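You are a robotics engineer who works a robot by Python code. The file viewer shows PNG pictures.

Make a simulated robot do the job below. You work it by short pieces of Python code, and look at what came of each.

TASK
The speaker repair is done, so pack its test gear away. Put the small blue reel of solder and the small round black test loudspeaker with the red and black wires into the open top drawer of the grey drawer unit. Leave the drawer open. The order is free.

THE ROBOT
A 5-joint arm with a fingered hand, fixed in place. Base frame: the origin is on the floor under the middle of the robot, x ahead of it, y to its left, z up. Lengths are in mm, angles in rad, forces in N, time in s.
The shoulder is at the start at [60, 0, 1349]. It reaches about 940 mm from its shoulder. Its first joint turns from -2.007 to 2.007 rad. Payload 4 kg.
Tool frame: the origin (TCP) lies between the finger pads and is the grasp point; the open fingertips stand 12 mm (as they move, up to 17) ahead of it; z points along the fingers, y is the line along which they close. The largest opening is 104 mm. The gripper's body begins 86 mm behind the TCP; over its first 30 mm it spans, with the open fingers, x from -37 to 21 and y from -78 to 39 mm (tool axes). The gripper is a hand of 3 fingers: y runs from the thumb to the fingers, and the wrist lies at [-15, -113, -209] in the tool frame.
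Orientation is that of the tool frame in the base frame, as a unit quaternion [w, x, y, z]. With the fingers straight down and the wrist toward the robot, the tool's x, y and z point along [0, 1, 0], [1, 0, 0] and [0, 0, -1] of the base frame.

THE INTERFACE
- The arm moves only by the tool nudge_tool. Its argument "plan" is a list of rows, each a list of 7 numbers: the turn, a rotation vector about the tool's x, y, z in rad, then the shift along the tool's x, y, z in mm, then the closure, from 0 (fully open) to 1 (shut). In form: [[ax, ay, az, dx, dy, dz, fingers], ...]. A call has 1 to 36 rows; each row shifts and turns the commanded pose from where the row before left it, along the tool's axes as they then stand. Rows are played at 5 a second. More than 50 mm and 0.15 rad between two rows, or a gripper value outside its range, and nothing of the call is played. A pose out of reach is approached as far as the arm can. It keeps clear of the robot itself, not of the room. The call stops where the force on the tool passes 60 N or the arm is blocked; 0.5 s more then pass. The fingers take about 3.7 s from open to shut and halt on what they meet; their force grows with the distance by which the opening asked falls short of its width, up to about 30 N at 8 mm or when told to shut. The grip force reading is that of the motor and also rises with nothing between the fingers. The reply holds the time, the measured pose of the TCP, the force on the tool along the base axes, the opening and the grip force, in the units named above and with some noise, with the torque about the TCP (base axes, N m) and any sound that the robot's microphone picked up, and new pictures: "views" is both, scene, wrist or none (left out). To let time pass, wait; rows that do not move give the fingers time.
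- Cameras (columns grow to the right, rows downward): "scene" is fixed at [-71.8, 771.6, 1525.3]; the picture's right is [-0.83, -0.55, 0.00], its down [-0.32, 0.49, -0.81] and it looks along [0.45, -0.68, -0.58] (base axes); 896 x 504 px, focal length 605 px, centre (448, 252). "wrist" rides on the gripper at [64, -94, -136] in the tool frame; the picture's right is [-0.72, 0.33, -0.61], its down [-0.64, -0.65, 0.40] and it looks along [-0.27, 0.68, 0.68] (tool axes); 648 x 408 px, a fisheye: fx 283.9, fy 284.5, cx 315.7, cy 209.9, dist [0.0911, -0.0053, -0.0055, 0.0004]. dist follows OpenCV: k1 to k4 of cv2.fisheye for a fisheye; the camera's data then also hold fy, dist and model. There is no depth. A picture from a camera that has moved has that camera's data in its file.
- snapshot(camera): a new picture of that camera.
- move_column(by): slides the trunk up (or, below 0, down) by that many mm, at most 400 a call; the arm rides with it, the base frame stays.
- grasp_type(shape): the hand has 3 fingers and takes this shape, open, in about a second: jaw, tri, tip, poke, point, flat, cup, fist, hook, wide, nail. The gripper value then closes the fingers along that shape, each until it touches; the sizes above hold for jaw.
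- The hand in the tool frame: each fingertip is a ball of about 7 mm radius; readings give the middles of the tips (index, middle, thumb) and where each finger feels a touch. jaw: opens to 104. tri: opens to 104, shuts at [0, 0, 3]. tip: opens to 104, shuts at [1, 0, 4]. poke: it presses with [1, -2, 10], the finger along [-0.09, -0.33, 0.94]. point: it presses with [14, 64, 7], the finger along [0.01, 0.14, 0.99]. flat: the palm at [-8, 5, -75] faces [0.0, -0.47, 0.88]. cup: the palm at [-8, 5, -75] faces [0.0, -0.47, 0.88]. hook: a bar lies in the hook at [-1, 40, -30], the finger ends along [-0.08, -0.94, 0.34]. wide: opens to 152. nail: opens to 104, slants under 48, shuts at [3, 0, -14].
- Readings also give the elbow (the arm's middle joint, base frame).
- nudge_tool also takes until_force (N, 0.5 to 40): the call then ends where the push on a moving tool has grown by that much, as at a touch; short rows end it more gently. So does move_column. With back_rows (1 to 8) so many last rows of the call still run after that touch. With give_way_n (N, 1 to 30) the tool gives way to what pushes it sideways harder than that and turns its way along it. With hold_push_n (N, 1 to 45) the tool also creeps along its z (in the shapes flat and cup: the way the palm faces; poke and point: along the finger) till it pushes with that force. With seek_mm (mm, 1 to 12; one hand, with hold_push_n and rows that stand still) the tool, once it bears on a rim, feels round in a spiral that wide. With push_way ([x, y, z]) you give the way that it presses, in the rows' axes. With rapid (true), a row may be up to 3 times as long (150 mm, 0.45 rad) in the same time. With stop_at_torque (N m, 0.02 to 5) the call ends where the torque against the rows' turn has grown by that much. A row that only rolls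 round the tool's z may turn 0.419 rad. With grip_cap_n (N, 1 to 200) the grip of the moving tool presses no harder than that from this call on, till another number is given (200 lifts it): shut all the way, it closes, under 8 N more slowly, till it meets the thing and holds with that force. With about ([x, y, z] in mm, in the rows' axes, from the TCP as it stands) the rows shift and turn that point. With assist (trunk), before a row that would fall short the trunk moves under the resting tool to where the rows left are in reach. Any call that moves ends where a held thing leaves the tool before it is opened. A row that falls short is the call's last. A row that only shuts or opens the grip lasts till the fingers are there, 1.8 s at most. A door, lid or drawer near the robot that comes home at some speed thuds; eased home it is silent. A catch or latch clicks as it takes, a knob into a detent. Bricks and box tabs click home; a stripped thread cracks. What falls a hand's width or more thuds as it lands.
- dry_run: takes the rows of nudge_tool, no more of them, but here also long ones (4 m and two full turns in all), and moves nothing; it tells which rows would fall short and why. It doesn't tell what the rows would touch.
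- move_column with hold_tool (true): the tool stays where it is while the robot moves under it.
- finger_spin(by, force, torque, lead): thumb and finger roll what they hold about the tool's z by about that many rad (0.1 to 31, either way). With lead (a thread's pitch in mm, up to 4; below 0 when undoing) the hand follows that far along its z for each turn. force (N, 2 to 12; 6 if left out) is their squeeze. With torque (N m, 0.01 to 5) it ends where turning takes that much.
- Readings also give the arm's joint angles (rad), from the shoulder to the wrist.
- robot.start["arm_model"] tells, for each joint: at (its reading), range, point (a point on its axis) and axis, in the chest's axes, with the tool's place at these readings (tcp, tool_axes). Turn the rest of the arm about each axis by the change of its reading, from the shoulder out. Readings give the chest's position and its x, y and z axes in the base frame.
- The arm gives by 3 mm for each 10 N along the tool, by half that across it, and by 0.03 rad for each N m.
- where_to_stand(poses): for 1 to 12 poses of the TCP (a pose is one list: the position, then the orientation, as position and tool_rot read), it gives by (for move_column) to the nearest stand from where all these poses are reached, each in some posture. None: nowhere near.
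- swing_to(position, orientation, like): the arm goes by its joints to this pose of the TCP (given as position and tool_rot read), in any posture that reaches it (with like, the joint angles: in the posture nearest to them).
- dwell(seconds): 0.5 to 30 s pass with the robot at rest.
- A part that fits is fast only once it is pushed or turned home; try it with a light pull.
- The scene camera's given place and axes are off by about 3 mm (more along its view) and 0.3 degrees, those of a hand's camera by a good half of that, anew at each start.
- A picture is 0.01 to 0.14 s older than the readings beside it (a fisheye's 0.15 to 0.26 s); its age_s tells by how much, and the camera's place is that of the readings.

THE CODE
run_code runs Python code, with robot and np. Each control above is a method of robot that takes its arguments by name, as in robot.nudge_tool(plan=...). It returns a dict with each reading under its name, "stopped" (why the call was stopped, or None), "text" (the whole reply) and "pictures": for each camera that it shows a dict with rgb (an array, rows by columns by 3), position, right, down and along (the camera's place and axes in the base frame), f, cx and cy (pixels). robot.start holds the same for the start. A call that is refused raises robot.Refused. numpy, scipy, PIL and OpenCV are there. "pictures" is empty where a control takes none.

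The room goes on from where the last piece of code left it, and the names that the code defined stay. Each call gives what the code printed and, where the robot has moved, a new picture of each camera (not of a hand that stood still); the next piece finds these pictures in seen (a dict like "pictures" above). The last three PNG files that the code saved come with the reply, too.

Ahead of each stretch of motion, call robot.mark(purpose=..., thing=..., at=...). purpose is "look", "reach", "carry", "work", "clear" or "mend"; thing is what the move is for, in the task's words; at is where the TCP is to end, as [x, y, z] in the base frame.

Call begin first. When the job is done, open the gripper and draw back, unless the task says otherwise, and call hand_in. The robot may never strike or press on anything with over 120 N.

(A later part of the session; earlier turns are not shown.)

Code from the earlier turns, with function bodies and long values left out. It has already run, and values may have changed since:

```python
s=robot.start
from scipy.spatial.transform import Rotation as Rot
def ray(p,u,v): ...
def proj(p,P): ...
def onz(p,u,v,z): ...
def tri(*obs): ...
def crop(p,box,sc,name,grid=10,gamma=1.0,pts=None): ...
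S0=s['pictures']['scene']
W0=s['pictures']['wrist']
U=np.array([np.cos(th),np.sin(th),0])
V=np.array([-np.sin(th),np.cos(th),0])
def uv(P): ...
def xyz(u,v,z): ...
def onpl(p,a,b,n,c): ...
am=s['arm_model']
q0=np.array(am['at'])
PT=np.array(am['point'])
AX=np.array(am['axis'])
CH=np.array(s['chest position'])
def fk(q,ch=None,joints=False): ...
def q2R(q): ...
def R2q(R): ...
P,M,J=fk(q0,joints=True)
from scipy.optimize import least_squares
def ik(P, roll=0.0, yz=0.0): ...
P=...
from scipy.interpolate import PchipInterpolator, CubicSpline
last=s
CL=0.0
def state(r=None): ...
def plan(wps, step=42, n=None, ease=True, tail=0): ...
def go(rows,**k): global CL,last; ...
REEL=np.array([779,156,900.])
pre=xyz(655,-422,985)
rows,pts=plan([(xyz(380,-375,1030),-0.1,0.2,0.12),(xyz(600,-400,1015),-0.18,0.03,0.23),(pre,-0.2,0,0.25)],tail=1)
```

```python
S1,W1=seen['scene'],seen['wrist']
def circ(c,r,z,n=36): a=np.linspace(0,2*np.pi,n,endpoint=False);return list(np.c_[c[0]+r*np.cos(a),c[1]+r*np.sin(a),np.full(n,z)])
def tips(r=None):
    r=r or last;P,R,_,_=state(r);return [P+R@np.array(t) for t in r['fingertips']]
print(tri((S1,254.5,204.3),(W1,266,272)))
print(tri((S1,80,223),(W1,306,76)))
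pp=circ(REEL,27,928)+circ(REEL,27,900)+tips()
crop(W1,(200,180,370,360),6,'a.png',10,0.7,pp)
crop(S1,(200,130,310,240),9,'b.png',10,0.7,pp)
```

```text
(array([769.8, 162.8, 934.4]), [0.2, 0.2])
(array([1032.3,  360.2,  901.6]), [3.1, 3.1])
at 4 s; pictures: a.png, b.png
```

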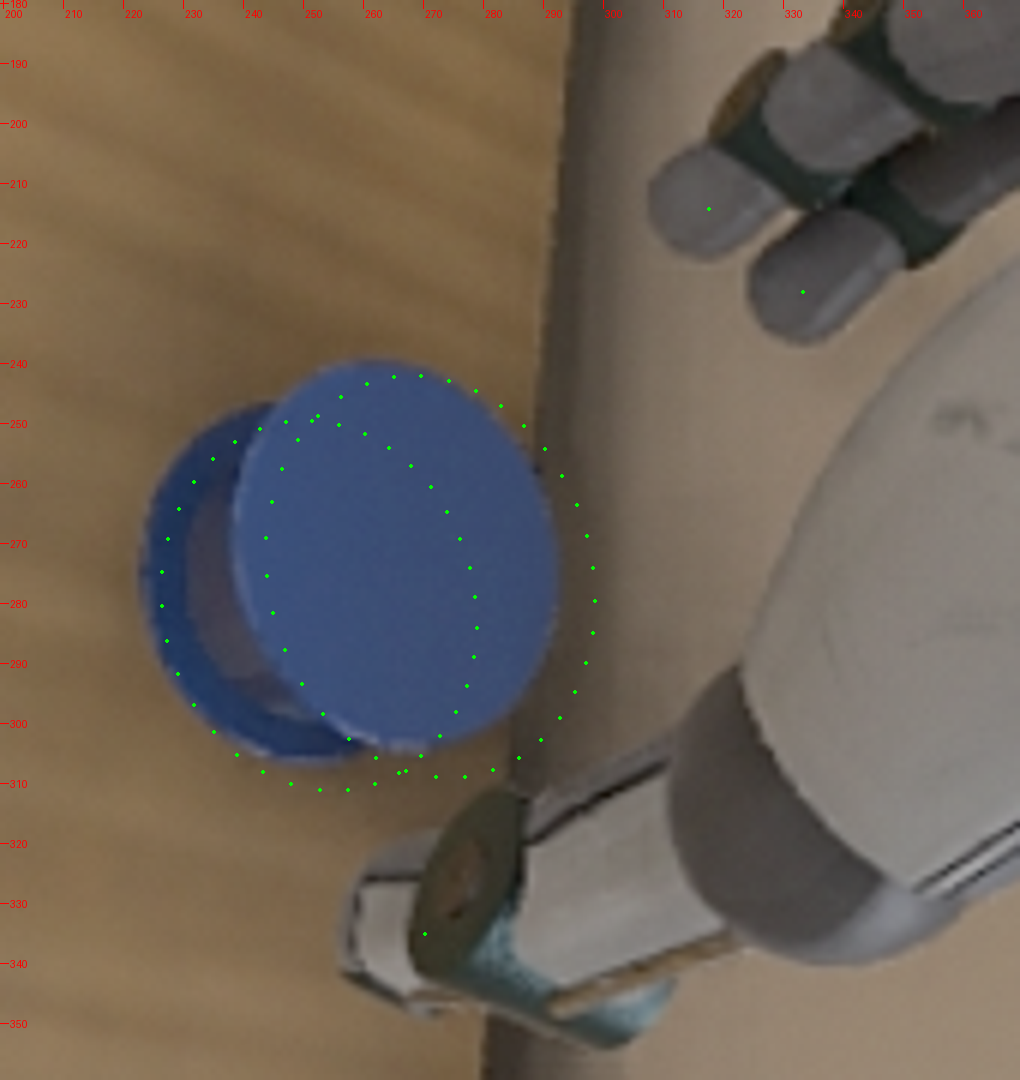

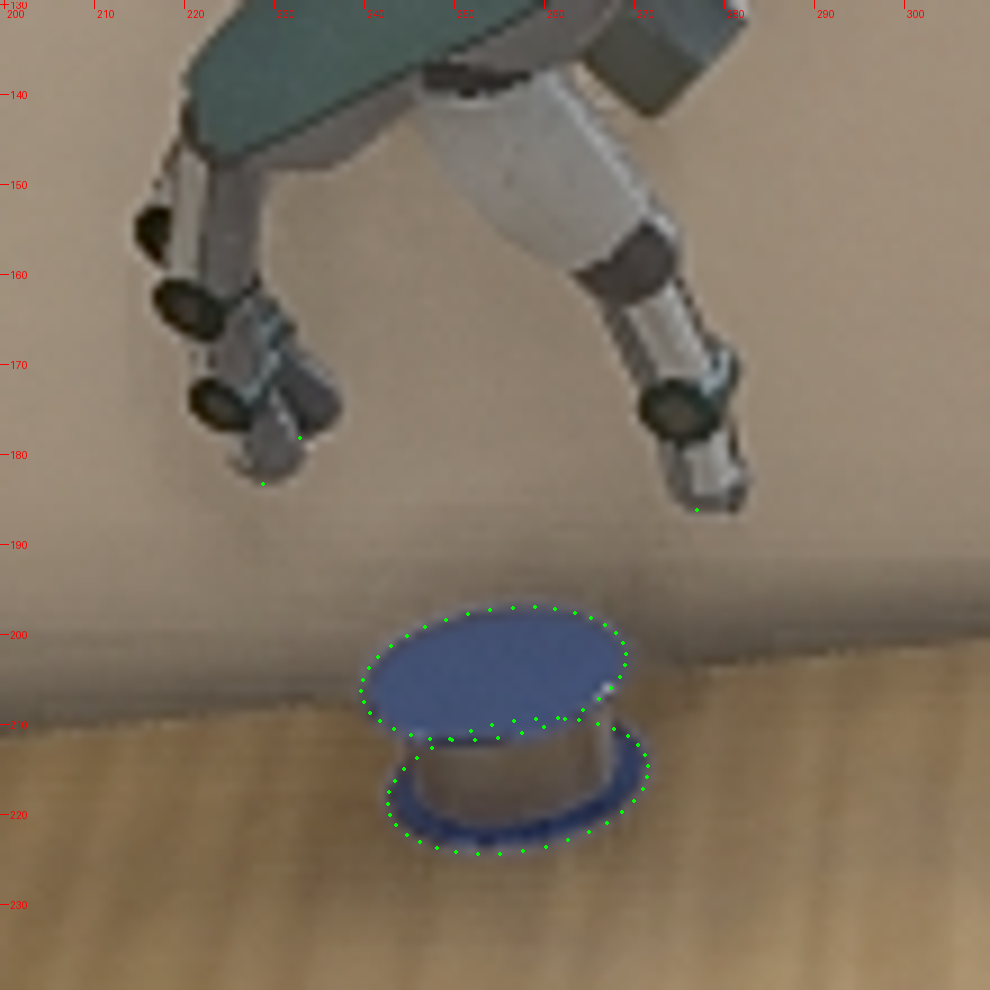

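```python
obs=[(509.7,114),(517,113),(535.6,163),(229.7,179.6),(233.9,174.6),(278.3,182.6)]
T=tips(s)+tips()
for t,o in zip(T,obs): print(np.array(o)-proj(S0,t))
def corr(p,x):
    p=dict(p);Rr=Rot.from_rotvec(x[:3]).as_matrix()
    for k in('right','down','along'):p[k]=Rr@np.array(p[k])
    p['position']=np.array(p['position'])+x[3:6];return p
def res(x):
    p=corr(S0,x);return np.r_[np.concatenate([np.array(o)-proj(p,t) for t,o in zip(T,obs)])/0.4,x[:3]/0.005,x[3:]/3]
XS=least_squares(res,np.zeros(6),x_scale=[.005]*3+[3]*3).x;print(XS,res(XS))
SC=corr(S0,XS)
print('reel',tri((SC,254.5,204.3),(W1,265.5,271.5)))
for nm,a,b in [('top corner',(395.5,192.5),(W0,71,156.5)),('front in',(476,198.5),(W0,153,286)),('front out',(483,198),(W0,164,297)),('back',(80,223),(W1,306,76)),('wall',(423,160.5),(W0,140,151))]:
    P,e=tri((SC,*a),b);print(nm,uv(P),e)
# fit of the reel in the wrist picture
top=[(262,239.2),(275,242.5),(286,253),(292.5,275),(289,291),(279,301.5),(238.5,270),(242,252),(250,243),(243,289),(253,300.5),(266,304.5)]
bot=[(222.5,275),(226,259),(235,250),(244,246.5),(226,292),(236,303.5),(250,307.3)]
for z in (924,928,932):
  for pts_,zz in((top,z),(bot,z-28)):
    Q=np.array([onz(W1,*q,zz)[:2] for q in pts_]);f=least_squares(lambda c:np.linalg.norm(Q-c[:2],axis=1)-c[2],[779,156,27]);print(zz,f.x,np.abs(f.fun).max(),proj(SC,np.r_[f.x[:2],zz]))
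```

```text
[ 0.951 -3.072]
[ 1.052 -3.191]
[ 1.708 -1.822]
[ 0.97 -3.68]
[ 1.078 -3.547]
[ 1.41  -3.582]
[ 0.002  0.004  0.002  0.669  0.948 -0.328] [-0.998 -0.689 -0.763 -1.041  1.235  2.081 -0.277 -0.206 -0.012  0.096
  0.814 -0.336  0.465  0.859  0.455  0.223  0.316 -0.109]
reel (array([777.6, 160.9, 923.1]), [0.1, 0.1])
top corner [ 392.6 -477.8  893.8] [0.4, 0.4]
front in [ 225.4 -466.7  867.8] [1.1, 1.1]
front out [ 210.1 -467.5  866.7] [1.0, 1.0]
back [ 992.3 -473.7  895.1] [0.2, 0.2]
wall [ 330.3 -502.1  949. ] [0.7, 0.7]
924 [778.489 160.524  26.756] 0.6695213679997067 [254.165 203.649]
896 [779.208 159.828  27.072] 0.4529145188592203 [256.898 215.833]
928 [775.668 161.411  26.185] 0.6552306240717094 [254.435 202.478]
900 [776.739 160.613  26.569] 0.44450373821202405 [257.087 214.644]
932 [772.846 162.299  25.614] 0.6409398581513202 [254.707 201.298]
904 [774.271 161.398  26.066] 0.4360932189904325 [257.279 213.447]
at 4 s; pictures: none, as the robot has not moved
```

```python
ZT=895;REEL=np.array([778.7,160.3,895])
q,Rg,e=ik(REEL+[0,0,19],-0.2,0)
G1=REEL+[0,0,19.5]+1.5*Rg[:,0]
robot.mark(purpose='reach',thing='small blue reel of solder',at=G1.tolist())
rows,pts=plan([(G1+[-2,1,32],-0.2,0,0.25),(G1,-0.2,0,0.25)],n=7);print(pts)
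r=go(rows)
```

```text
[[ 656.8   -424.5    979.      -0.215    1.266    1.096    0.128   -0.201
     0.   ]
 [ 660.2   -427.1    970.1     -0.214    1.3      1.054    0.135   -0.2
     0.   ]
 [ 663.9   -430.2    956.7     -0.213    1.348    0.996    0.143   -0.2
     0.   ]
 [ 665.6   -431.7    942.9     -0.213    1.392    0.948    0.146   -0.2
     0.   ]
 [ 666.2   -432.8    928.8     -0.212    1.435    0.903    0.148   -0.2
     0.   ]
 [ 666.2   -433.4    919.2     -0.211    1.464    0.873    0.149   -0.2
     0.   ]
 [ 666.1   -433.6    914.3     -0.211    1.478    0.859    0.149   -0.2
     0.   ]]
time: 5.3
position: [778.1, 160.9, 915.8]
tool_rot: [0.051, 0.563, 0.824, -0.034]
contact_force: [0.0, 0.2, 0.7]
ft_torque: [0.01, 0.01, 0.03]
width: 79.2
grip_force: 0.1
shape: jaw
fingertips: [[5.7, 46.6, 3.4], [-10.6, 45.9, 4.2], [0.4, -47.2, 3.2]]
joint angles: [-0.211, 1.471, 0.0, 0.873, 0.0, 0.14, -0.202]
elbow: [392.7, 74.4, 1346.3]
joints allow a turn about the tool's z of: [0.0, 0.0]
trunk travel left (down, up): [-862.0, 128.0]
chest position: [-0.1, 0.1, 1348.5]
chest axes: [[1.0, 0.0, -0.0001], [0.0, 1.0, -0.0002], [0.0001, 0.0002, 1.0]]
uv [ 665.5 -434.1  915.8]
at 5 s; pictures: scene, wrist
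```

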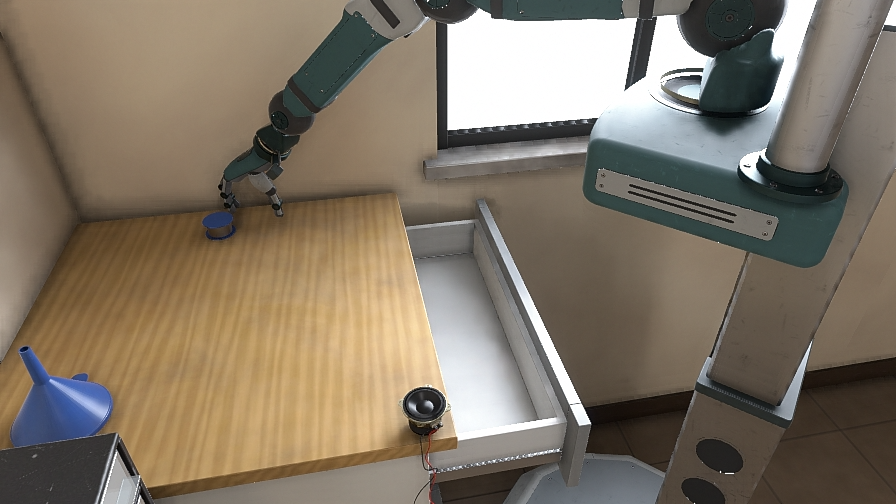

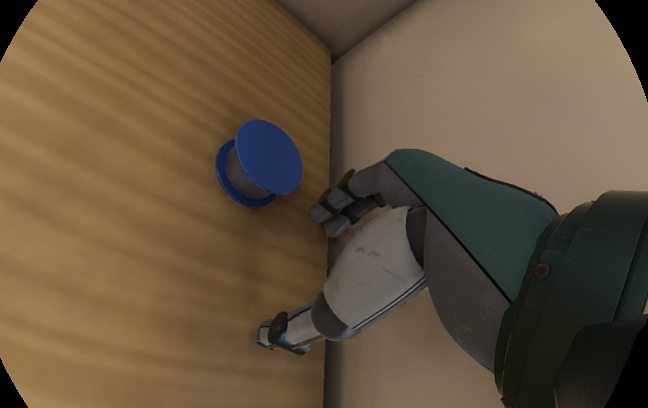

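```python
S2,W2=seen['scene'],seen['wrist']
W2b=robot.snapshot(camera='wrist')['pictures']['wrist'];S2b=robot.snapshot(camera='scene')['pictures']['scene']
def blue(p,box):
    a=p['rgb'].astype(int);m=(a[...,2]>a[...,0]+25)&(a[...,2]>a[...,1]+15);mm=np.zeros_like(m);mm[box[1]:box[3],box[0]:box[2]]=1;y,x=np.nonzero(m&mm);return x.mean().round(1),y.mean().round(1),len(x)
print(blue(W2,(200,100,320,220)),blue(W2b,(200,100,320,220)))
crop(W2b,(200,100,370,250),6,'a.png',10,0.7)
crop(S2b,(190,160,300,250),9,'b.png',10,0.7)
```

```text
(np.float64(262.0), np.float64(159.9), 4318) (np.float64(262.1), np.float64(159.3), 4226)
at 5 s; pictures: a.png, b.png
```

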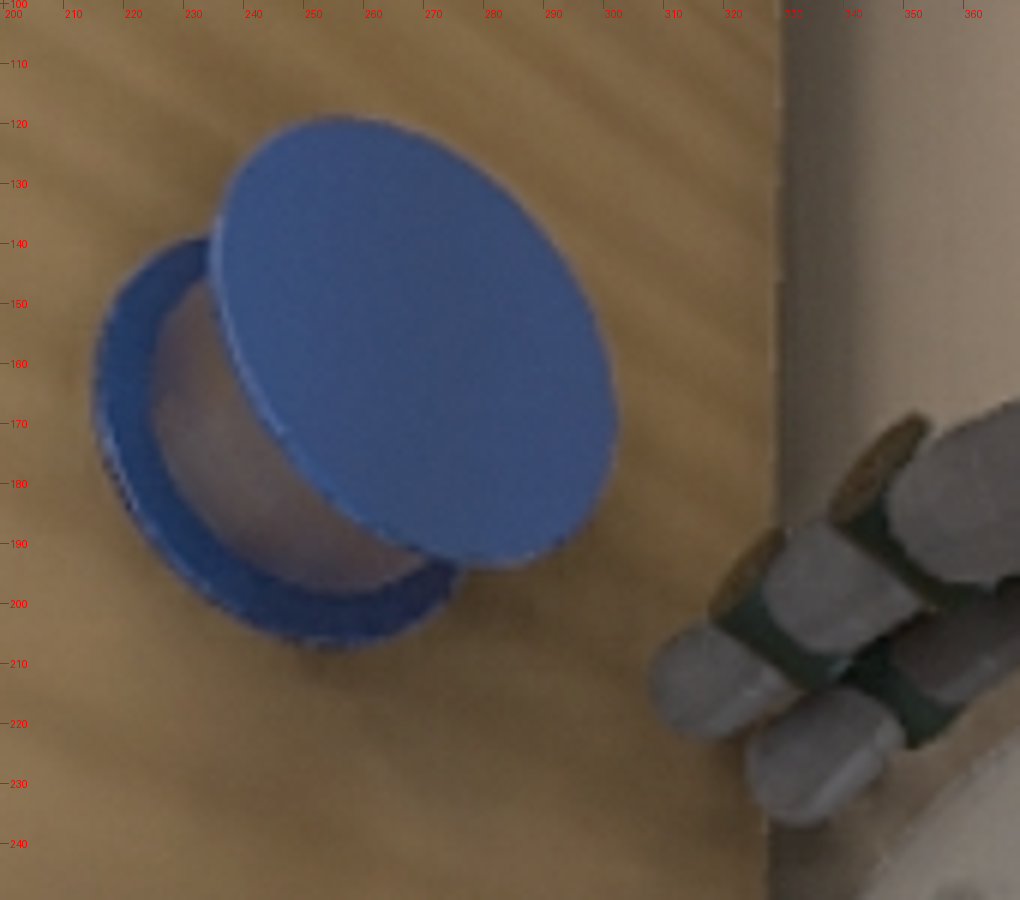

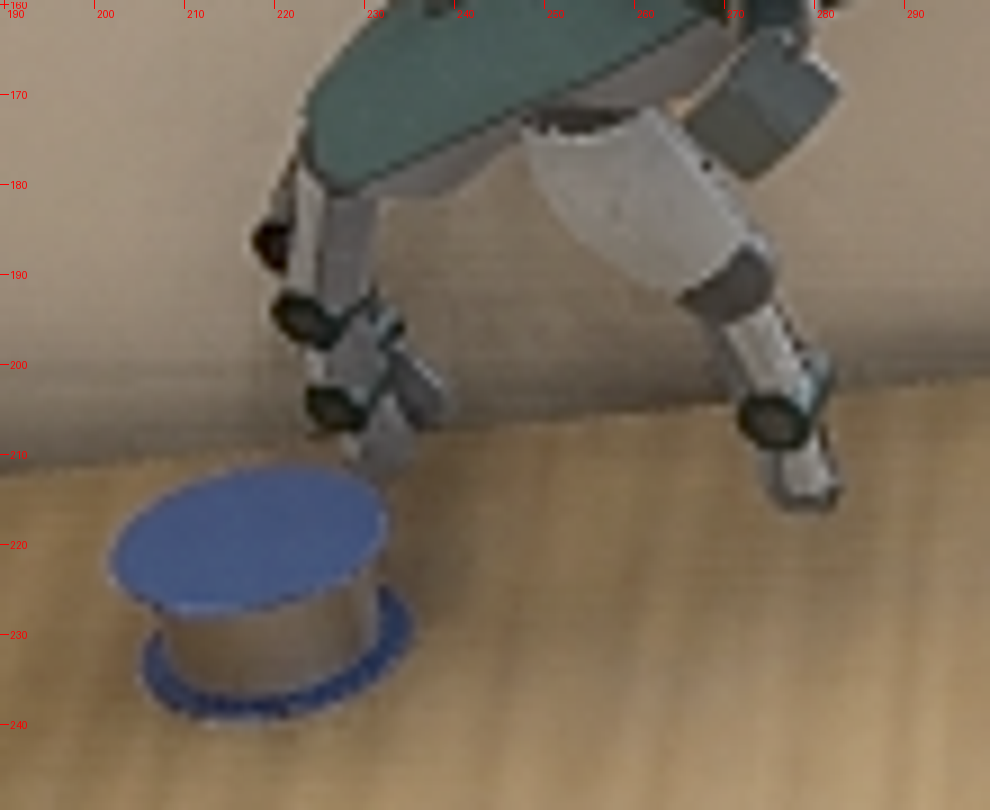

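```python
def fitc(p,pts_,zz):
    Q=np.array([onz(p,*q,zz)[:2] for q in pts_]);f=least_squares(lambda c:np.linalg.norm(Q-c[:2],axis=1)-c[2],[*Q.mean(0),27]);return f.x,np.abs(f.fun).max()
top=[(256,118.5),(270,122),(285,132.5),(297,150),(302.5,170),(297,186),(282,194.2),(268,191),(253,183),(241,167),(234.3,143),(240,125.5)]
bot=[(233,138.7),(221,146),(215,163),(221,184),(237,201),(255,208),(270,203)]
for z in (921,923,925): print(z,fitc(W2b,top,z-1),fitc(W2b,bot,z-27),onz(SC,217.2,219.4,z-1))
print(tri((SC,217.2,219.4),(W2b,268.4,156.4)))
```

```text
921 (array([795.647, 234.249,  26.99 ]), np.float64(0.6667415738256182)) (array([796.13 , 234.158,  26.63 ]), np.float64(0.353889420910086)) [797.83  232.244 920.   ]
923 (array([793.463, 233.749,  26.55 ]), np.float64(0.6558914262237643)) (array([794.32 , 233.746,  26.272]), np.float64(0.3491360371933716)) [794.958 234.03  922.   ]
925 (array([791.278, 233.249,  26.111]), np.float64(0.6450412787393631)) (array([792.51 , 233.334,  25.914]), np.float64(0.3443826533675143)) [792.085 235.816 924.   ]
(array([793.6, 234. , 921.3]), [1.4, 1.4])
at 5 s; pictures: none, as the robot has not moved
```

```python
REEL=np.array([794.5,233.9,895])
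q,Rg,e=ik(REEL+[0,0,19],0,0)
G1=REEL+[0,0,18.5]+1.5*Rg[:,0]
rows,pts=plan([(G1-46*Rg[:,0]+3*Rg[:,1]+[0,0,4],-0.1,0,0.2),(G1,0,0,0.2)],n=7)
for p in pts:
    P=xyz(*p[:3]);q,R,e=ik(P,p[7],0)
    tp=[P+R@np.array(t) for t in last['fingertips']]
    print(p[:3],[round(np.linalg.norm((t-REEL)[:2])-34,1) for t in tp],uv(P+R@[-28,62,-35]))
```

```text
[ 673.1 -436.6  916.3] [np.float64(23.9), np.float64(39.8), np.float64(67.3)] [ 720.  -483.7  954.3]
[ 687.3 -439.7  917.1] [np.float64(26.8), np.float64(41.3), np.float64(53.9)] [ 733.1 -488.1  954.6]
[ 704.5 -438.2  917.5] [np.float64(29.4), np.float64(41.4), np.float64(36.3)] [ 748.9 -488.4  954.4]
[ 715.5 -428.5  917.3] [np.float64(25.6), np.float64(35.1), np.float64(22.4)] [ 758.6 -480.2  953.7]
[ 724.3 -413.7  915.9] [np.float64(19.9), np.float64(25.6), np.float64(11.9)] [ 766.4 -466.6  951.7]
[ 728.2 -400.4  914.4] [np.float64(15.4), np.float64(17.4), np.float64(10.8)] [ 769.9 -454.   949.6]
[ 729.3 -392.5  913.5] [np.float64(13.2), np.float64(12.8), np.float64(13.2)] [ 770.8 -446.4  948.5]
at 5 s; pictures: none, as the robot has not moved
```

```python
rows,pts=plan([(G1-46*Rg[:,0]-3*Rg[:,1]+[0,0,4],-0.1,0,0.22),(G1,0,0,0.2)],n=8)
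for p in pts:
    P=xyz(*p[:3]);q,R,e=ik(P,p[7],0)
    tp=[P+R@np.array(t) for t in last['fingertips']]
    print(p[:3],[float(round(np.linalg.norm((t-REEL)[:2])-34,1)) for t in tp],uv(P+R@[-28,62,-35]))
robot.mark(purpose='mend',thing='small blue reel of solder',at=G1.tolist())
r=go(rows)
```

```text
[ 671.1 -435.5  916.2] [23.2, 39.2, 69.0] [ 718.  -482.5  954.2]
[ 682.  -437.2  916.9] [24.2, 39.2, 58.4] [ 728.  -485.4  954.5]
[ 696.3 -436.4  917.4] [25.3, 38.6, 43.7] [ 741.  -486.3  954.5]
[ 706.5 -430.   917.5] [22.7, 34.0, 31.7] [ 750.1 -481.2  954. ]
[ 715.2 -420.5  916.9] [18.9, 27.6, 21.3] [ 757.8 -472.8  952.9]
[ 723.3 -408.4  915.5] [15.7, 20.6, 13.5] [ 765.2 -461.6  951. ]
[ 727.6 -398.3  914.2] [13.9, 15.5, 12.1] [ 769.2 -452.   949.4]
[ 729.3 -392.5  913.5] [13.2, 12.8, 13.2] [ 770.8 -446.4  948.5]
time: 7.4
position: [794.5, 235.7, 912.5]
tool_rot: [0.001, 0.598, 0.802, 0.002]
contact_force: [-0.5, 0.2, 0.4]
ft_torque: [0.01, 0.0, 0.02]
width: 83.4
grip_force: 0.0
shape: jaw
fingertips: [[5.8, 47.6, 4.3], [-11.2, 48.2, 4.4], [0.1, -50.8, 2.7]]
joint angles: [-0.291, 1.693, 0.0, 0.412, 0.0, 0.387, 0.0]
elbow: [374.8, 96.1, 1270.1]
joints allow a turn about the tool's z of: [0.0, 0.0]
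trunk travel left (down, up): [-862.0, 128.0]
chest position: [-0.2, 0.1, 1348.5]
chest axes: [[1.0, 0.0, -0.0001], [0.0, 1.0, -0.0001], [0.0001, 0.0001, 1.0]]
uv [ 729.8 -392.6  912.5]
at 7 s; pictures: scene, wrist
```

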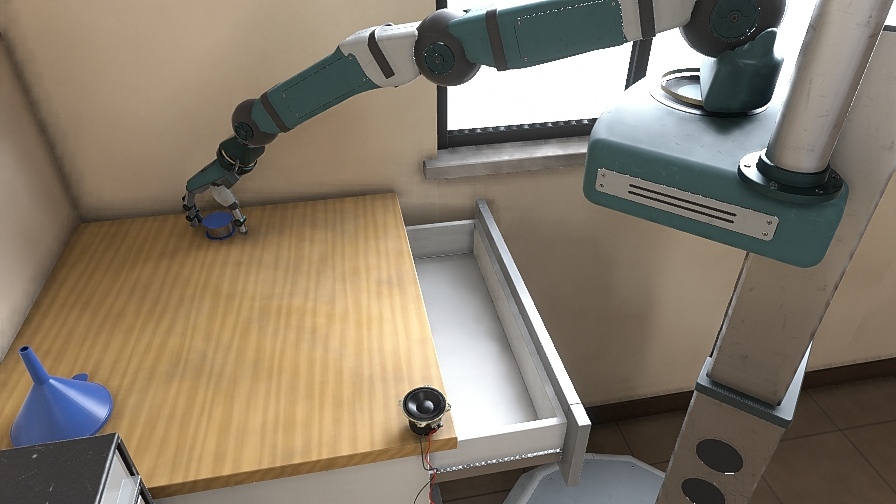

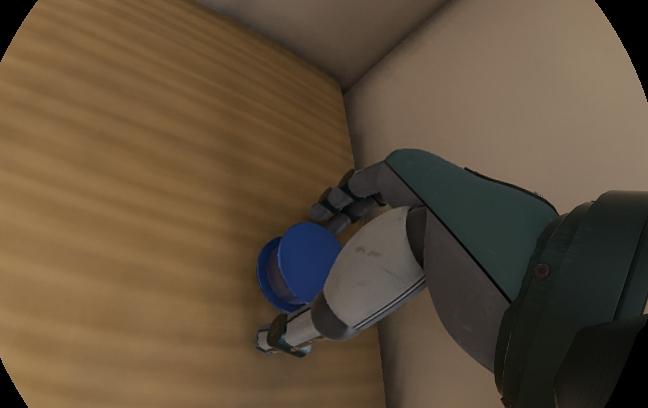

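```python
W3=seen['wrist'];crop(W3,(230,180,390,360),5,'a.png',10,0.7,circ(REEL,27,922)+circ(REEL,27,895)+tips())
robot.mark(purpose='reach',thing='small blue reel of solder',at=G1.tolist())
r=go([[0,0,0,0,0,0,1.0],[0,0,0,0,0,0,1.0]],grip_cap_n=15,views='both')
crop(r['pictures']['wrist'],(230,180,390,360),5,'b.png',10,0.7,circ(REEL,27,922)+circ(REEL,27,895)+tips())
crop(r['pictures']['scene'],(170,160,280,250),9,'c.png',10,0.7)
```

```text
time: 10.2
position: [795.0, 235.8, 912.3]
tool_rot: [0.001, 0.597, 0.802, 0.002]
contact_force: [0.2, -0.4, -0.2]
mean force: [0.09, -0.07, 0.09]
ft_torque: [0.03, -0.01, 0.02]
width: 34.9
grip_force: 10.5
shape: jaw
fingertips: [[5.9, 22.6, 3.9], [-11.2, 22.4, 4.2], [-0.2, -28.6, 2.6]]
touch: [[5.0, 20.7, -0.7], [-9.2, 18.2, 3.4], [-1.4, -25.0, -4.5]]
joint angles: [-0.291, 1.7, 0.0, 0.4, 0.0, 0.393, 0.0]
elbow: [379.2, 94.5, 1268.7]
joints allow a turn about the tool's z of: [0.0, 0.0]
trunk travel left (down, up): [-862.0, 128.0]
chest position: [-0.2, 0.1, 1348.5]
chest axes: [[1.0, 0.0, -0.0001], [0.0, 1.0, -0.0002], [0.0001, 0.0002, 1.0]]
uv [ 730.3 -392.9  912.3]
at 10 s; pictures: scene, wrist, a.png, b.png, c.png
```

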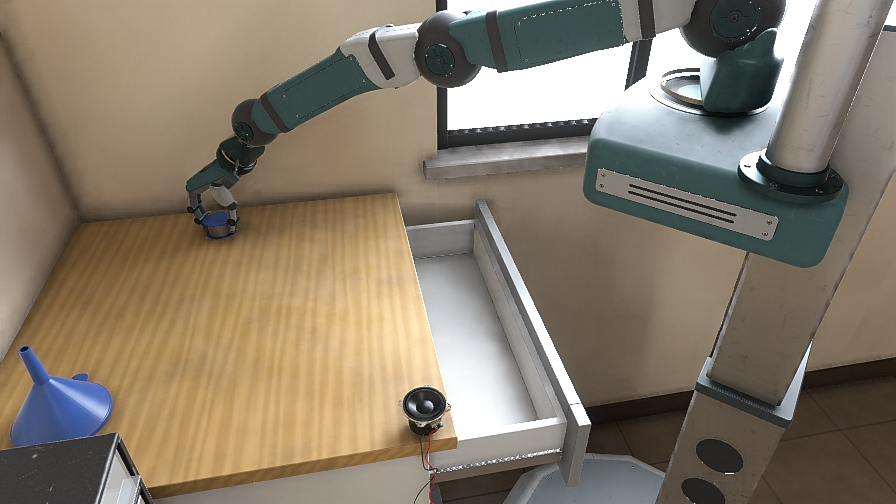

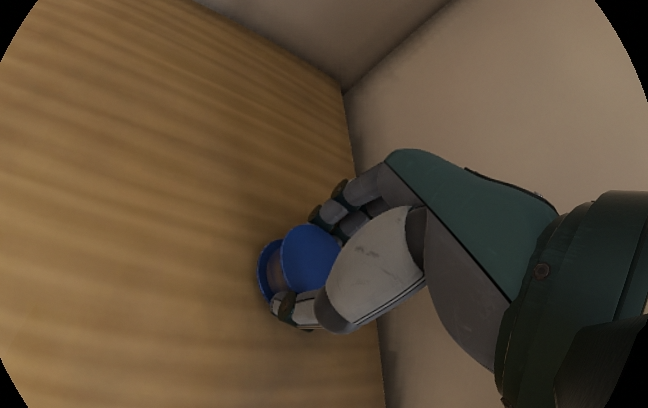

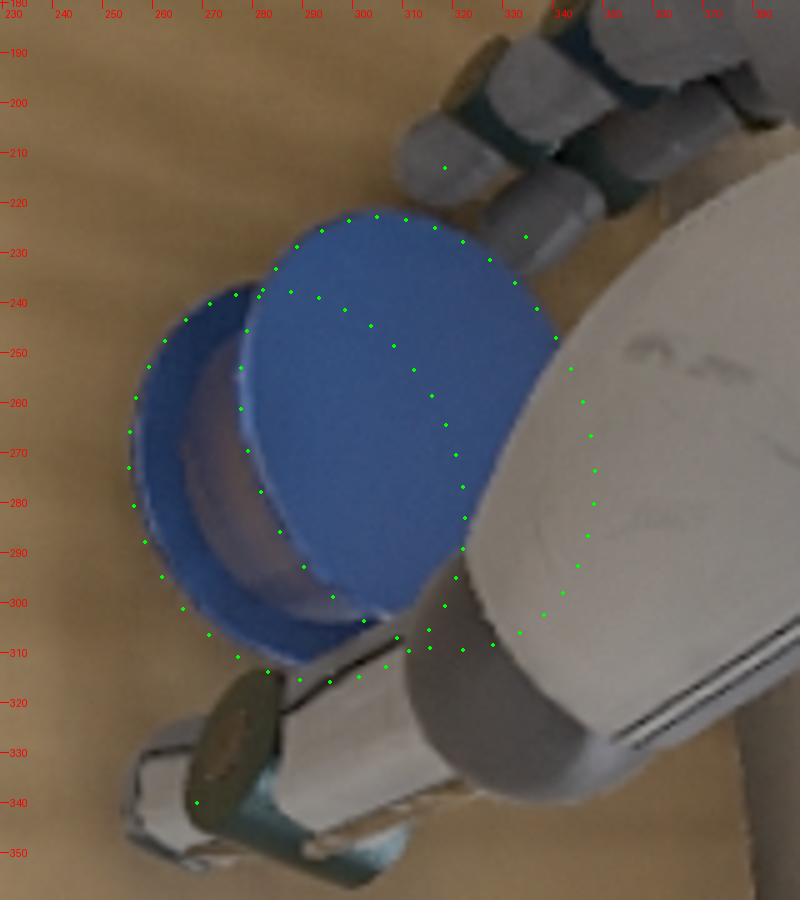

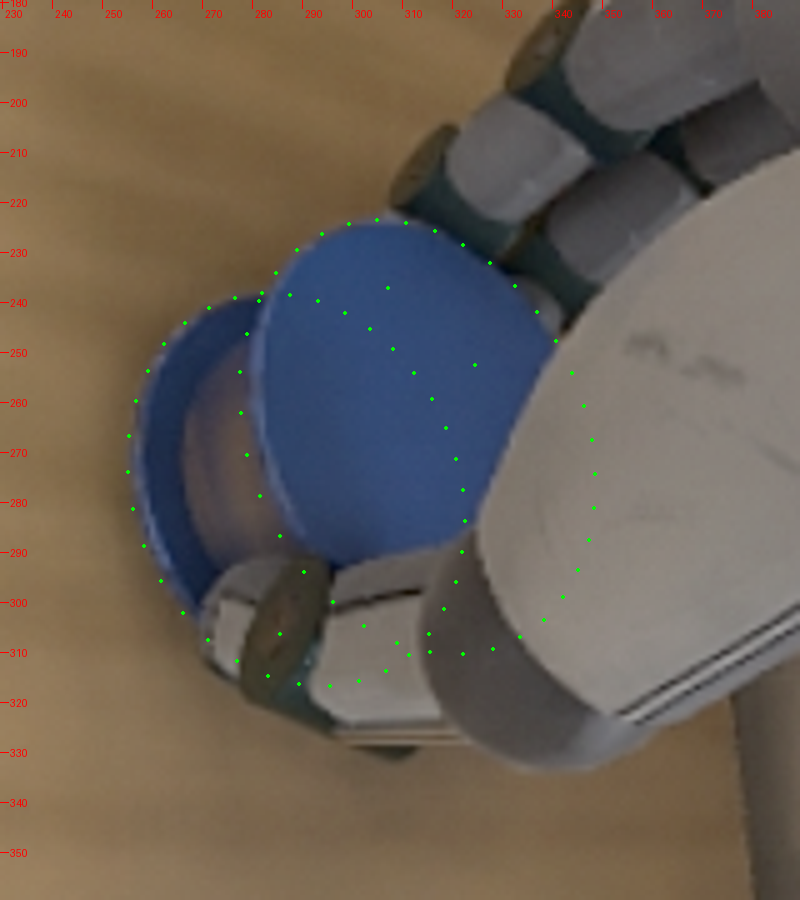

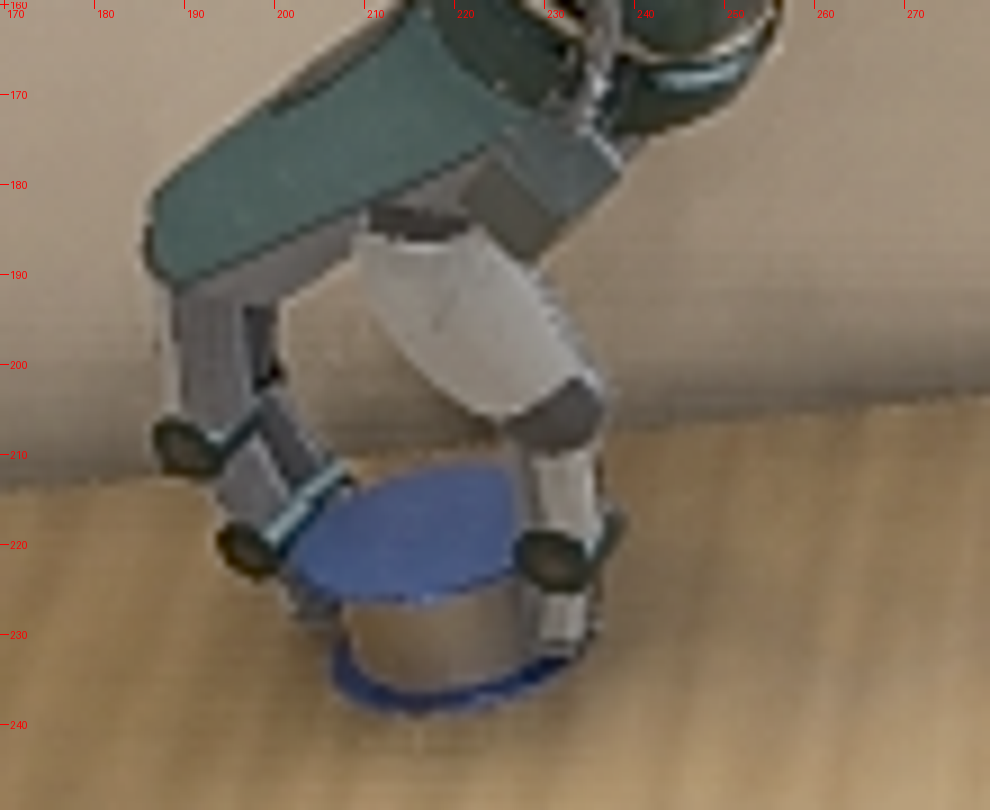

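```python
PL1=xyz(316,-330,775)
rows,pts=plan([(xyz(712,-385,955),0,0,1),(xyz(620,-365,985),0,0,1),(xyz(400,-335,985),0,0,1),(xyz(316,-330,940),0,0,1)],step=40,tail=1)
print(pts);d=robot.dry_run(plan=rows)['text'];print(d)
if 'every row is in reach' in d:
    robot.mark(purpose='carry',thing='small blue reel of solder',at=PL1.tolist())
    r=go(rows)
```

```text
[[ 726.8   -390.9    926.4     -0.291    1.603    0.554    0.336    0.
     0.   ]
 [ 716.3   -386.6    950.      -0.289    1.46     0.777    0.258    0.
     0.   ]
 [ 690.1   -378.8    968.7     -0.282    1.31     1.038    0.148    0.
     0.   ]
 [ 651.    -370.7    981.4     -0.265    1.177    1.291    0.028    0.
     0.   ]
 [ 611.8   -363.5    985.      -0.245    1.088    1.485   -0.078    0.
     0.   ]
 [ 573.8   -357.     985.      -0.223    1.025    1.644   -0.173    0.
     0.   ]
 [ 534.8   -351.1    985.      -0.196    0.971    1.79    -0.265    0.
     0.   ]
 [ 495.6   -345.7    985.      -0.164    0.926    1.923   -0.353    0.
     0.   ]
 [ 456.8   -340.9    985.      -0.128    0.89     2.043   -0.437    0.
     0.   ]
 [ 419.2   -336.8    985.      -0.087    0.862    2.15    -0.517    0.
     0.   ]
 [ 383.4   -333.6    982.4     -0.041    0.852    2.24    -0.596    0.
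     0.   ]
 [ 349.1   -331.4    964.5      0.01     0.902    2.293   -0.699    0.
     0.   ]
 [ 326.9   -330.4    948.1      0.047    0.956    2.311   -0.771    0.
     0.   ]
 [ 316.    -330.     940.       0.067    0.985    2.318   -0.807    0.
     0.   ]]
every row is in reach
fingertips at the last pose, as now bent (base frame): [[478.0, -4.0, 938.0], [477.0, -21.0, 938.0], [427.0, -7.0, 939.0]]
time: 13.4
position: [454.6, -10.0, 942.9]
tool_rot: [-0.003, 0.73, 0.683, -0.001]
contact_force: [0.1, 0.5, -0.7]
ft_torque: [0.01, -0.02, -0.02]
width: 34.3
grip_force: 14.7
shape: jaw
fingertips: [[5.9, 22.6, 3.9], [-11.2, 22.4, 4.2], [-0.2, -28.6, 2.6]]
touch: [[4.5, 20.2, -1.5], [-8.9, 19.1, 3.8], [-1.4, -25.3, -4.1]]
joint angles: [0.065, 0.979, 0.0, 2.327, 0.0, -0.805, 0.005]
elbow: [364.4, -16.5, 1504.4]
joints allow a turn about the tool's z of: [0.0, 0.0]
trunk travel left (down, up): [-862.0, 128.0]
chest position: [-0.0, -0.1, 1348.6]
chest axes: [[1.0, 0.0, -0.0002], [0.0, 1.0, 0.0], [0.0002, 0.0, 1.0]]
uv [ 315.5 -327.4  942.9]
at 13 s; pictures: scene, wrist
```

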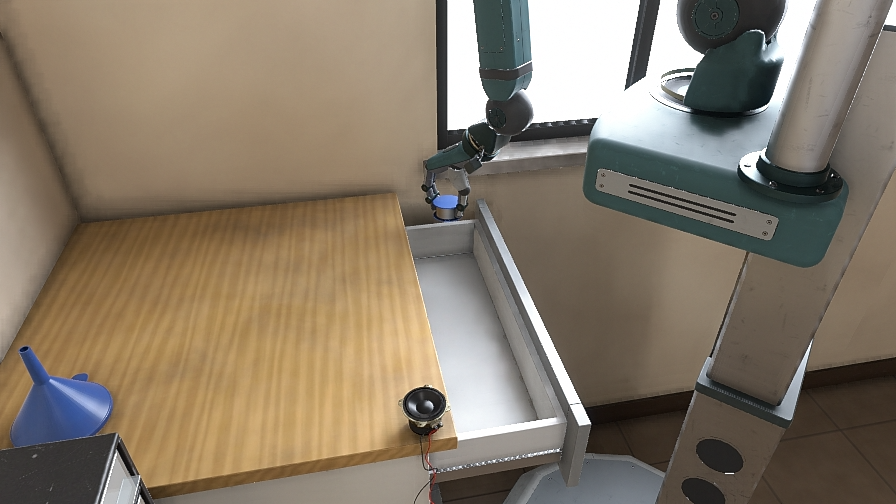

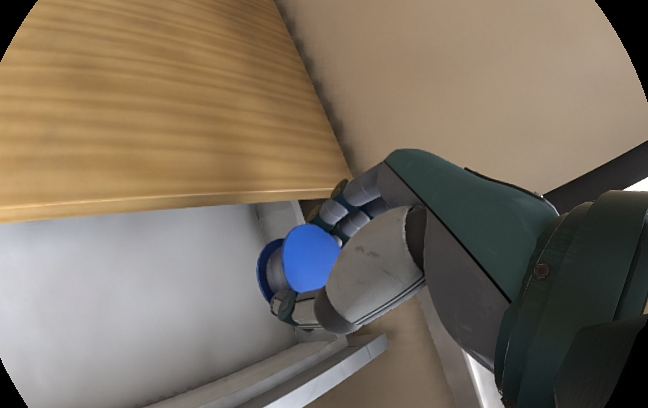

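```python
W4=robot.snapshot(camera='wrist')['pictures']['wrist'];S4=seen['scene']
crop(W4,(230,290,410,408),6,'a.png',10,0.8)
crop(corr(S4,XS),(400,80,560,270),6,'b.png',10,0.8,tips())
for q in [(20,206),(150,198),(300,190)]: print('edge',uv(onz(W4,*q,895)))
for nm,a,b in [('floor',(472.5,252),(299,343)),('front in',(476,198.5),(384,334)),('front out',(483,198),(388,346))]:
    P,e=tri((SC,*a),(W4,*b));print(nm,uv(P),e)
print(uv(onz(SC,456.5,436,895)),uv(onz(SC,578.5,425.5,870)))
```

```text
edge [ 388.2 -171.5  895. ]
edge [ 388.1 -253.6  895. ]
edge [ 389.5 -387.1  895. ]
floor [ 238.9 -423.7  760. ] [0.3, 0.3]
front in [ 229.  -449.6  877.3] [0.0, 0.0]
front out [ 213.9 -451.9  875.3] [0.5, 0.5]
[391.1 133.9 895. ] [225.3 129.8 870. ]
at 13 s; pictures: a.png, b.png
```

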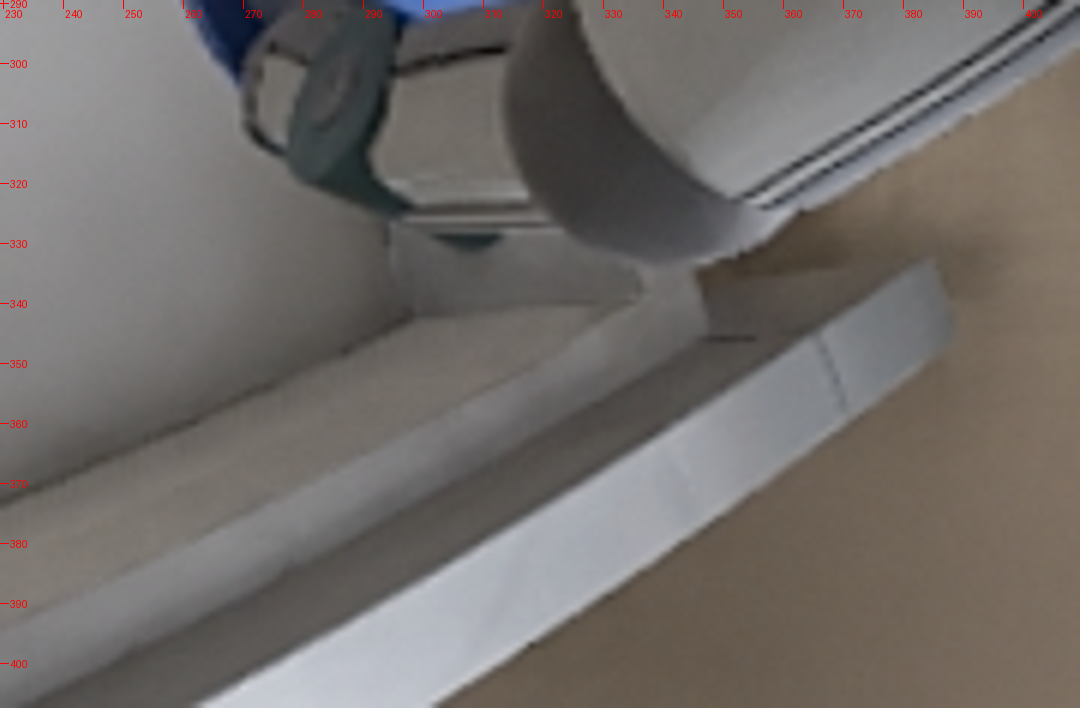

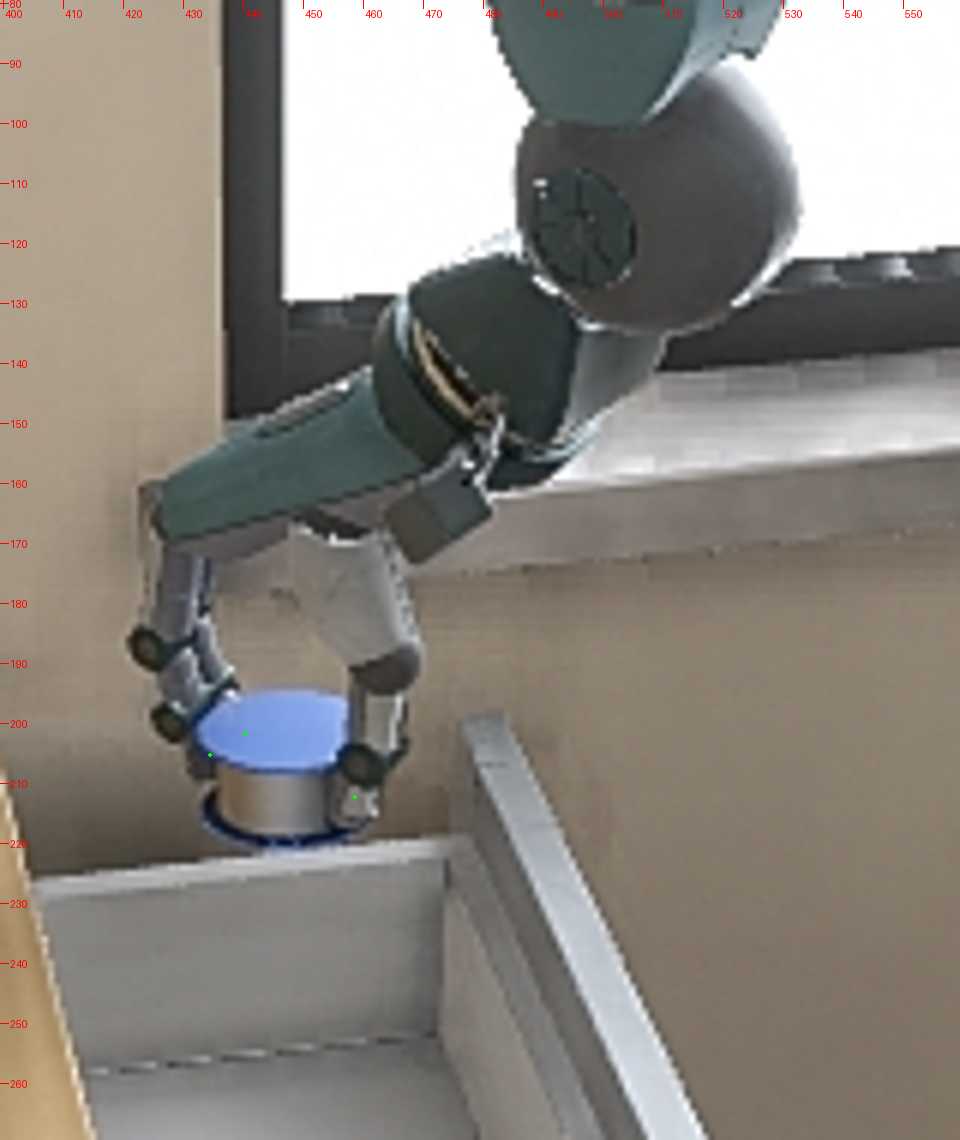

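```python
PL1=xyz(324,-332,776)
rows,pts=plan([(xyz(319,-331,850),0,0,1),(xyz(324,-332,792),0,0,1)],n=7)
d=robot.dry_run(plan=rows+[[0,0,0,0,0,28,1]])['text'];print(d)
if 'every row is in reach' in d:
    robot.mark(purpose='carry',thing='small blue reel of solder',at=PL1.tolist())
    r=go(rows)
    if r['stopped'] is None and np.linalg.norm(r['contact_force'])<3:
        r=go([[0,0,0,0,0,3,1]]*10,until_force=2.5)
```

```text
every row is in reach
fingertips at the last pose, as now bent (base frame): [[488.0, -2.0, 759.0], [487.0, -19.0, 759.0], [437.0, -5.0, 760.0]]
time: 15.4
position: [464.6, -6.3, 789.7]
tool_rot: [0.0, 0.727, 0.686, 0.001]
contact_force: [0.7, 0.7, -1.3]
ft_torque: [0.01, 0.03, 0.01]
width: 34.3
grip_force: 14.5
shape: jaw
fingertips: [[5.9, 22.6, 3.9], [-11.2, 22.4, 4.2], [-0.2, -28.6, 2.6]]
touch: [[4.6, 21.0, -1.5], [-9.6, 19.0, 3.8], [-1.0, -24.7, -3.6]]
joint angles: [0.056, 1.454, 0.0, 1.937, 0.0, -0.897, 0.003]
elbow: [398.7, -21.3, 1351.2]
joints allow a turn about the tool's z of: [0.0, 0.0]
trunk travel left (down, up): [-862.0, 128.0]
chest position: [-0.2, -0.0, 1348.5]
chest axes: [[1.0, 0.0, -0.0001], [0.0, 1.0, -0.0001], [0.0001, 0.0001, 1.0]]
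uv [ 325.2 -331.8  789.7]
time: 17.2
position: [464.4, -7.5, 777.8]
tool_rot: [0.001, 0.727, 0.686, 0.002]
contact_force: [-0.4, 0.0, -0.6]
ft_torque: [-0.03, -0.02, 0.0]
width: 34.9
grip_force: 15.3
shape: jaw
fingertips: [[5.9, 22.6, 3.9], [-11.2, 22.4, 4.2], [-0.2, -28.6, 2.6]]
touch: [[5.4, 21.3, -1.3], [-8.5, 17.3, 3.6], [-1.0, -24.9, -4.0]]
joint angles: [0.056, 1.485, 0.0, 1.904, 0.0, -0.897, 0.003]
elbow: [399.7, -17.9, 1340.7]
joints allow a turn about the tool's z of: [0.0, 0.0]
trunk travel left (down, up): [-862.0, 128.0]
chest position: [-0.4, -0.0, 1348.5]
chest axes: [[1.0, 0.0, 0.0001], [0.0, 1.0, -0.0001], [-0.0001, 0.0001, 1.0]]
stopped in row 6: the force on the tool changed by as much as was asked; the commanded pose now lies on the row's line, as far along as the tool got
uv [ 324.2 -332.6  777.8]
at 17 s; pictures: scene, wrist
```

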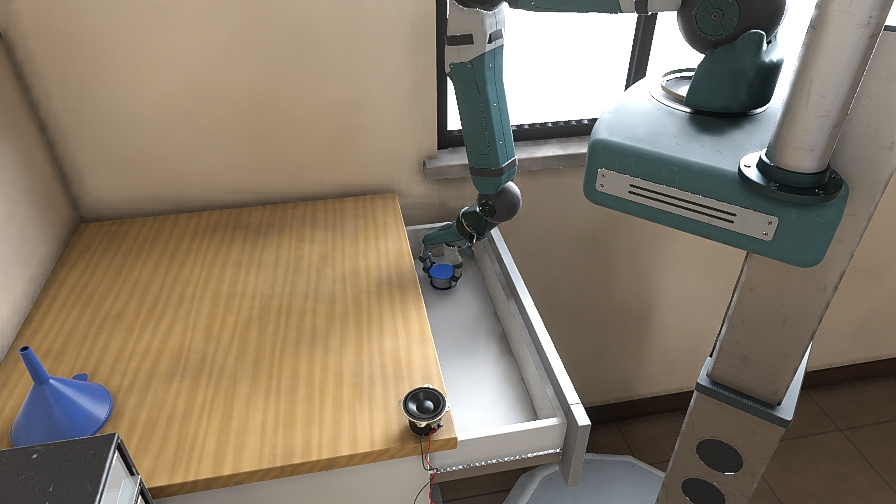

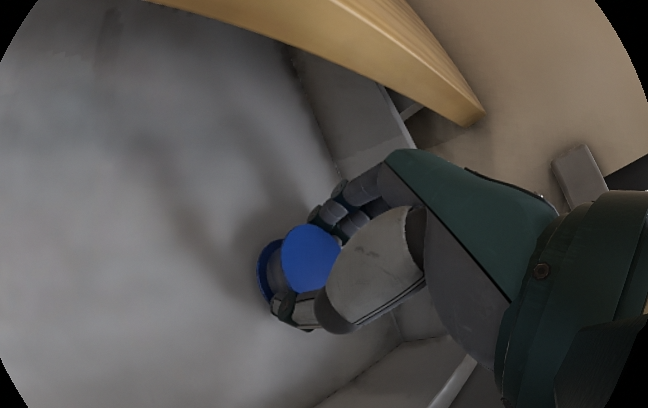

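```python
robot.mark(purpose='clear',thing='small blue reel of solder',at=list(last['position']))
r=go([[0,0,0,0,0,0,0.3]],views='both')
S5=corr(r['pictures']['scene'],XS)
print('spk base',onz(SC,424.5,421,895))
for h in (28,32,36): print(h,onz(SC,424,404,895+h),uv(onz(SC,424,404,895+h)))
crop(S5,(390,375,470,504),8,'a.png',10,0.7)
```

```text
time: 18.3
position: [464.4, -7.4, 777.7]
tool_rot: [0.001, 0.727, 0.686, 0.002]
contact_force: [0.2, 0.4, -0.4]
mean force: [-0.07, -0.12, -0.32]
ft_torque: [-0.01, -0.01, -0.01]
width: 75.2
grip_force: 0.2
shape: jaw
fingertips: [[5.6, 43.9, 4.6], [-10.7, 43.5, 3.7], [0.7, -45.3, 2.5]]
joint angles: [0.056, 1.485, 0.0, 1.904, 0.0, -0.897, 0.003]
elbow: [399.7, -17.9, 1340.7]
joints allow a turn about the tool's z of: [0.0, 0.0]
trunk travel left (down, up): [-862.0, 128.0]
chest position: [-0.2, -0.0, 1348.6]
chest axes: [[1.0, 0.0, 0.0], [0.0, 1.0, -0.0001], [0.0, 0.0001, 1.0]]
uv [ 324.3 -332.5  777.7]
spk base [229.722 374.136 895.   ]
28 [232.155 370.825 923.   ] [426.   99.5 923. ]
32 [230.139 373.495 927.   ] [426.5 102.9 927. ]
36 [228.124 376.164 931.   ] [426.9 106.2 931. ]
at 18 s; pictures: scene, wrist, a.png
```

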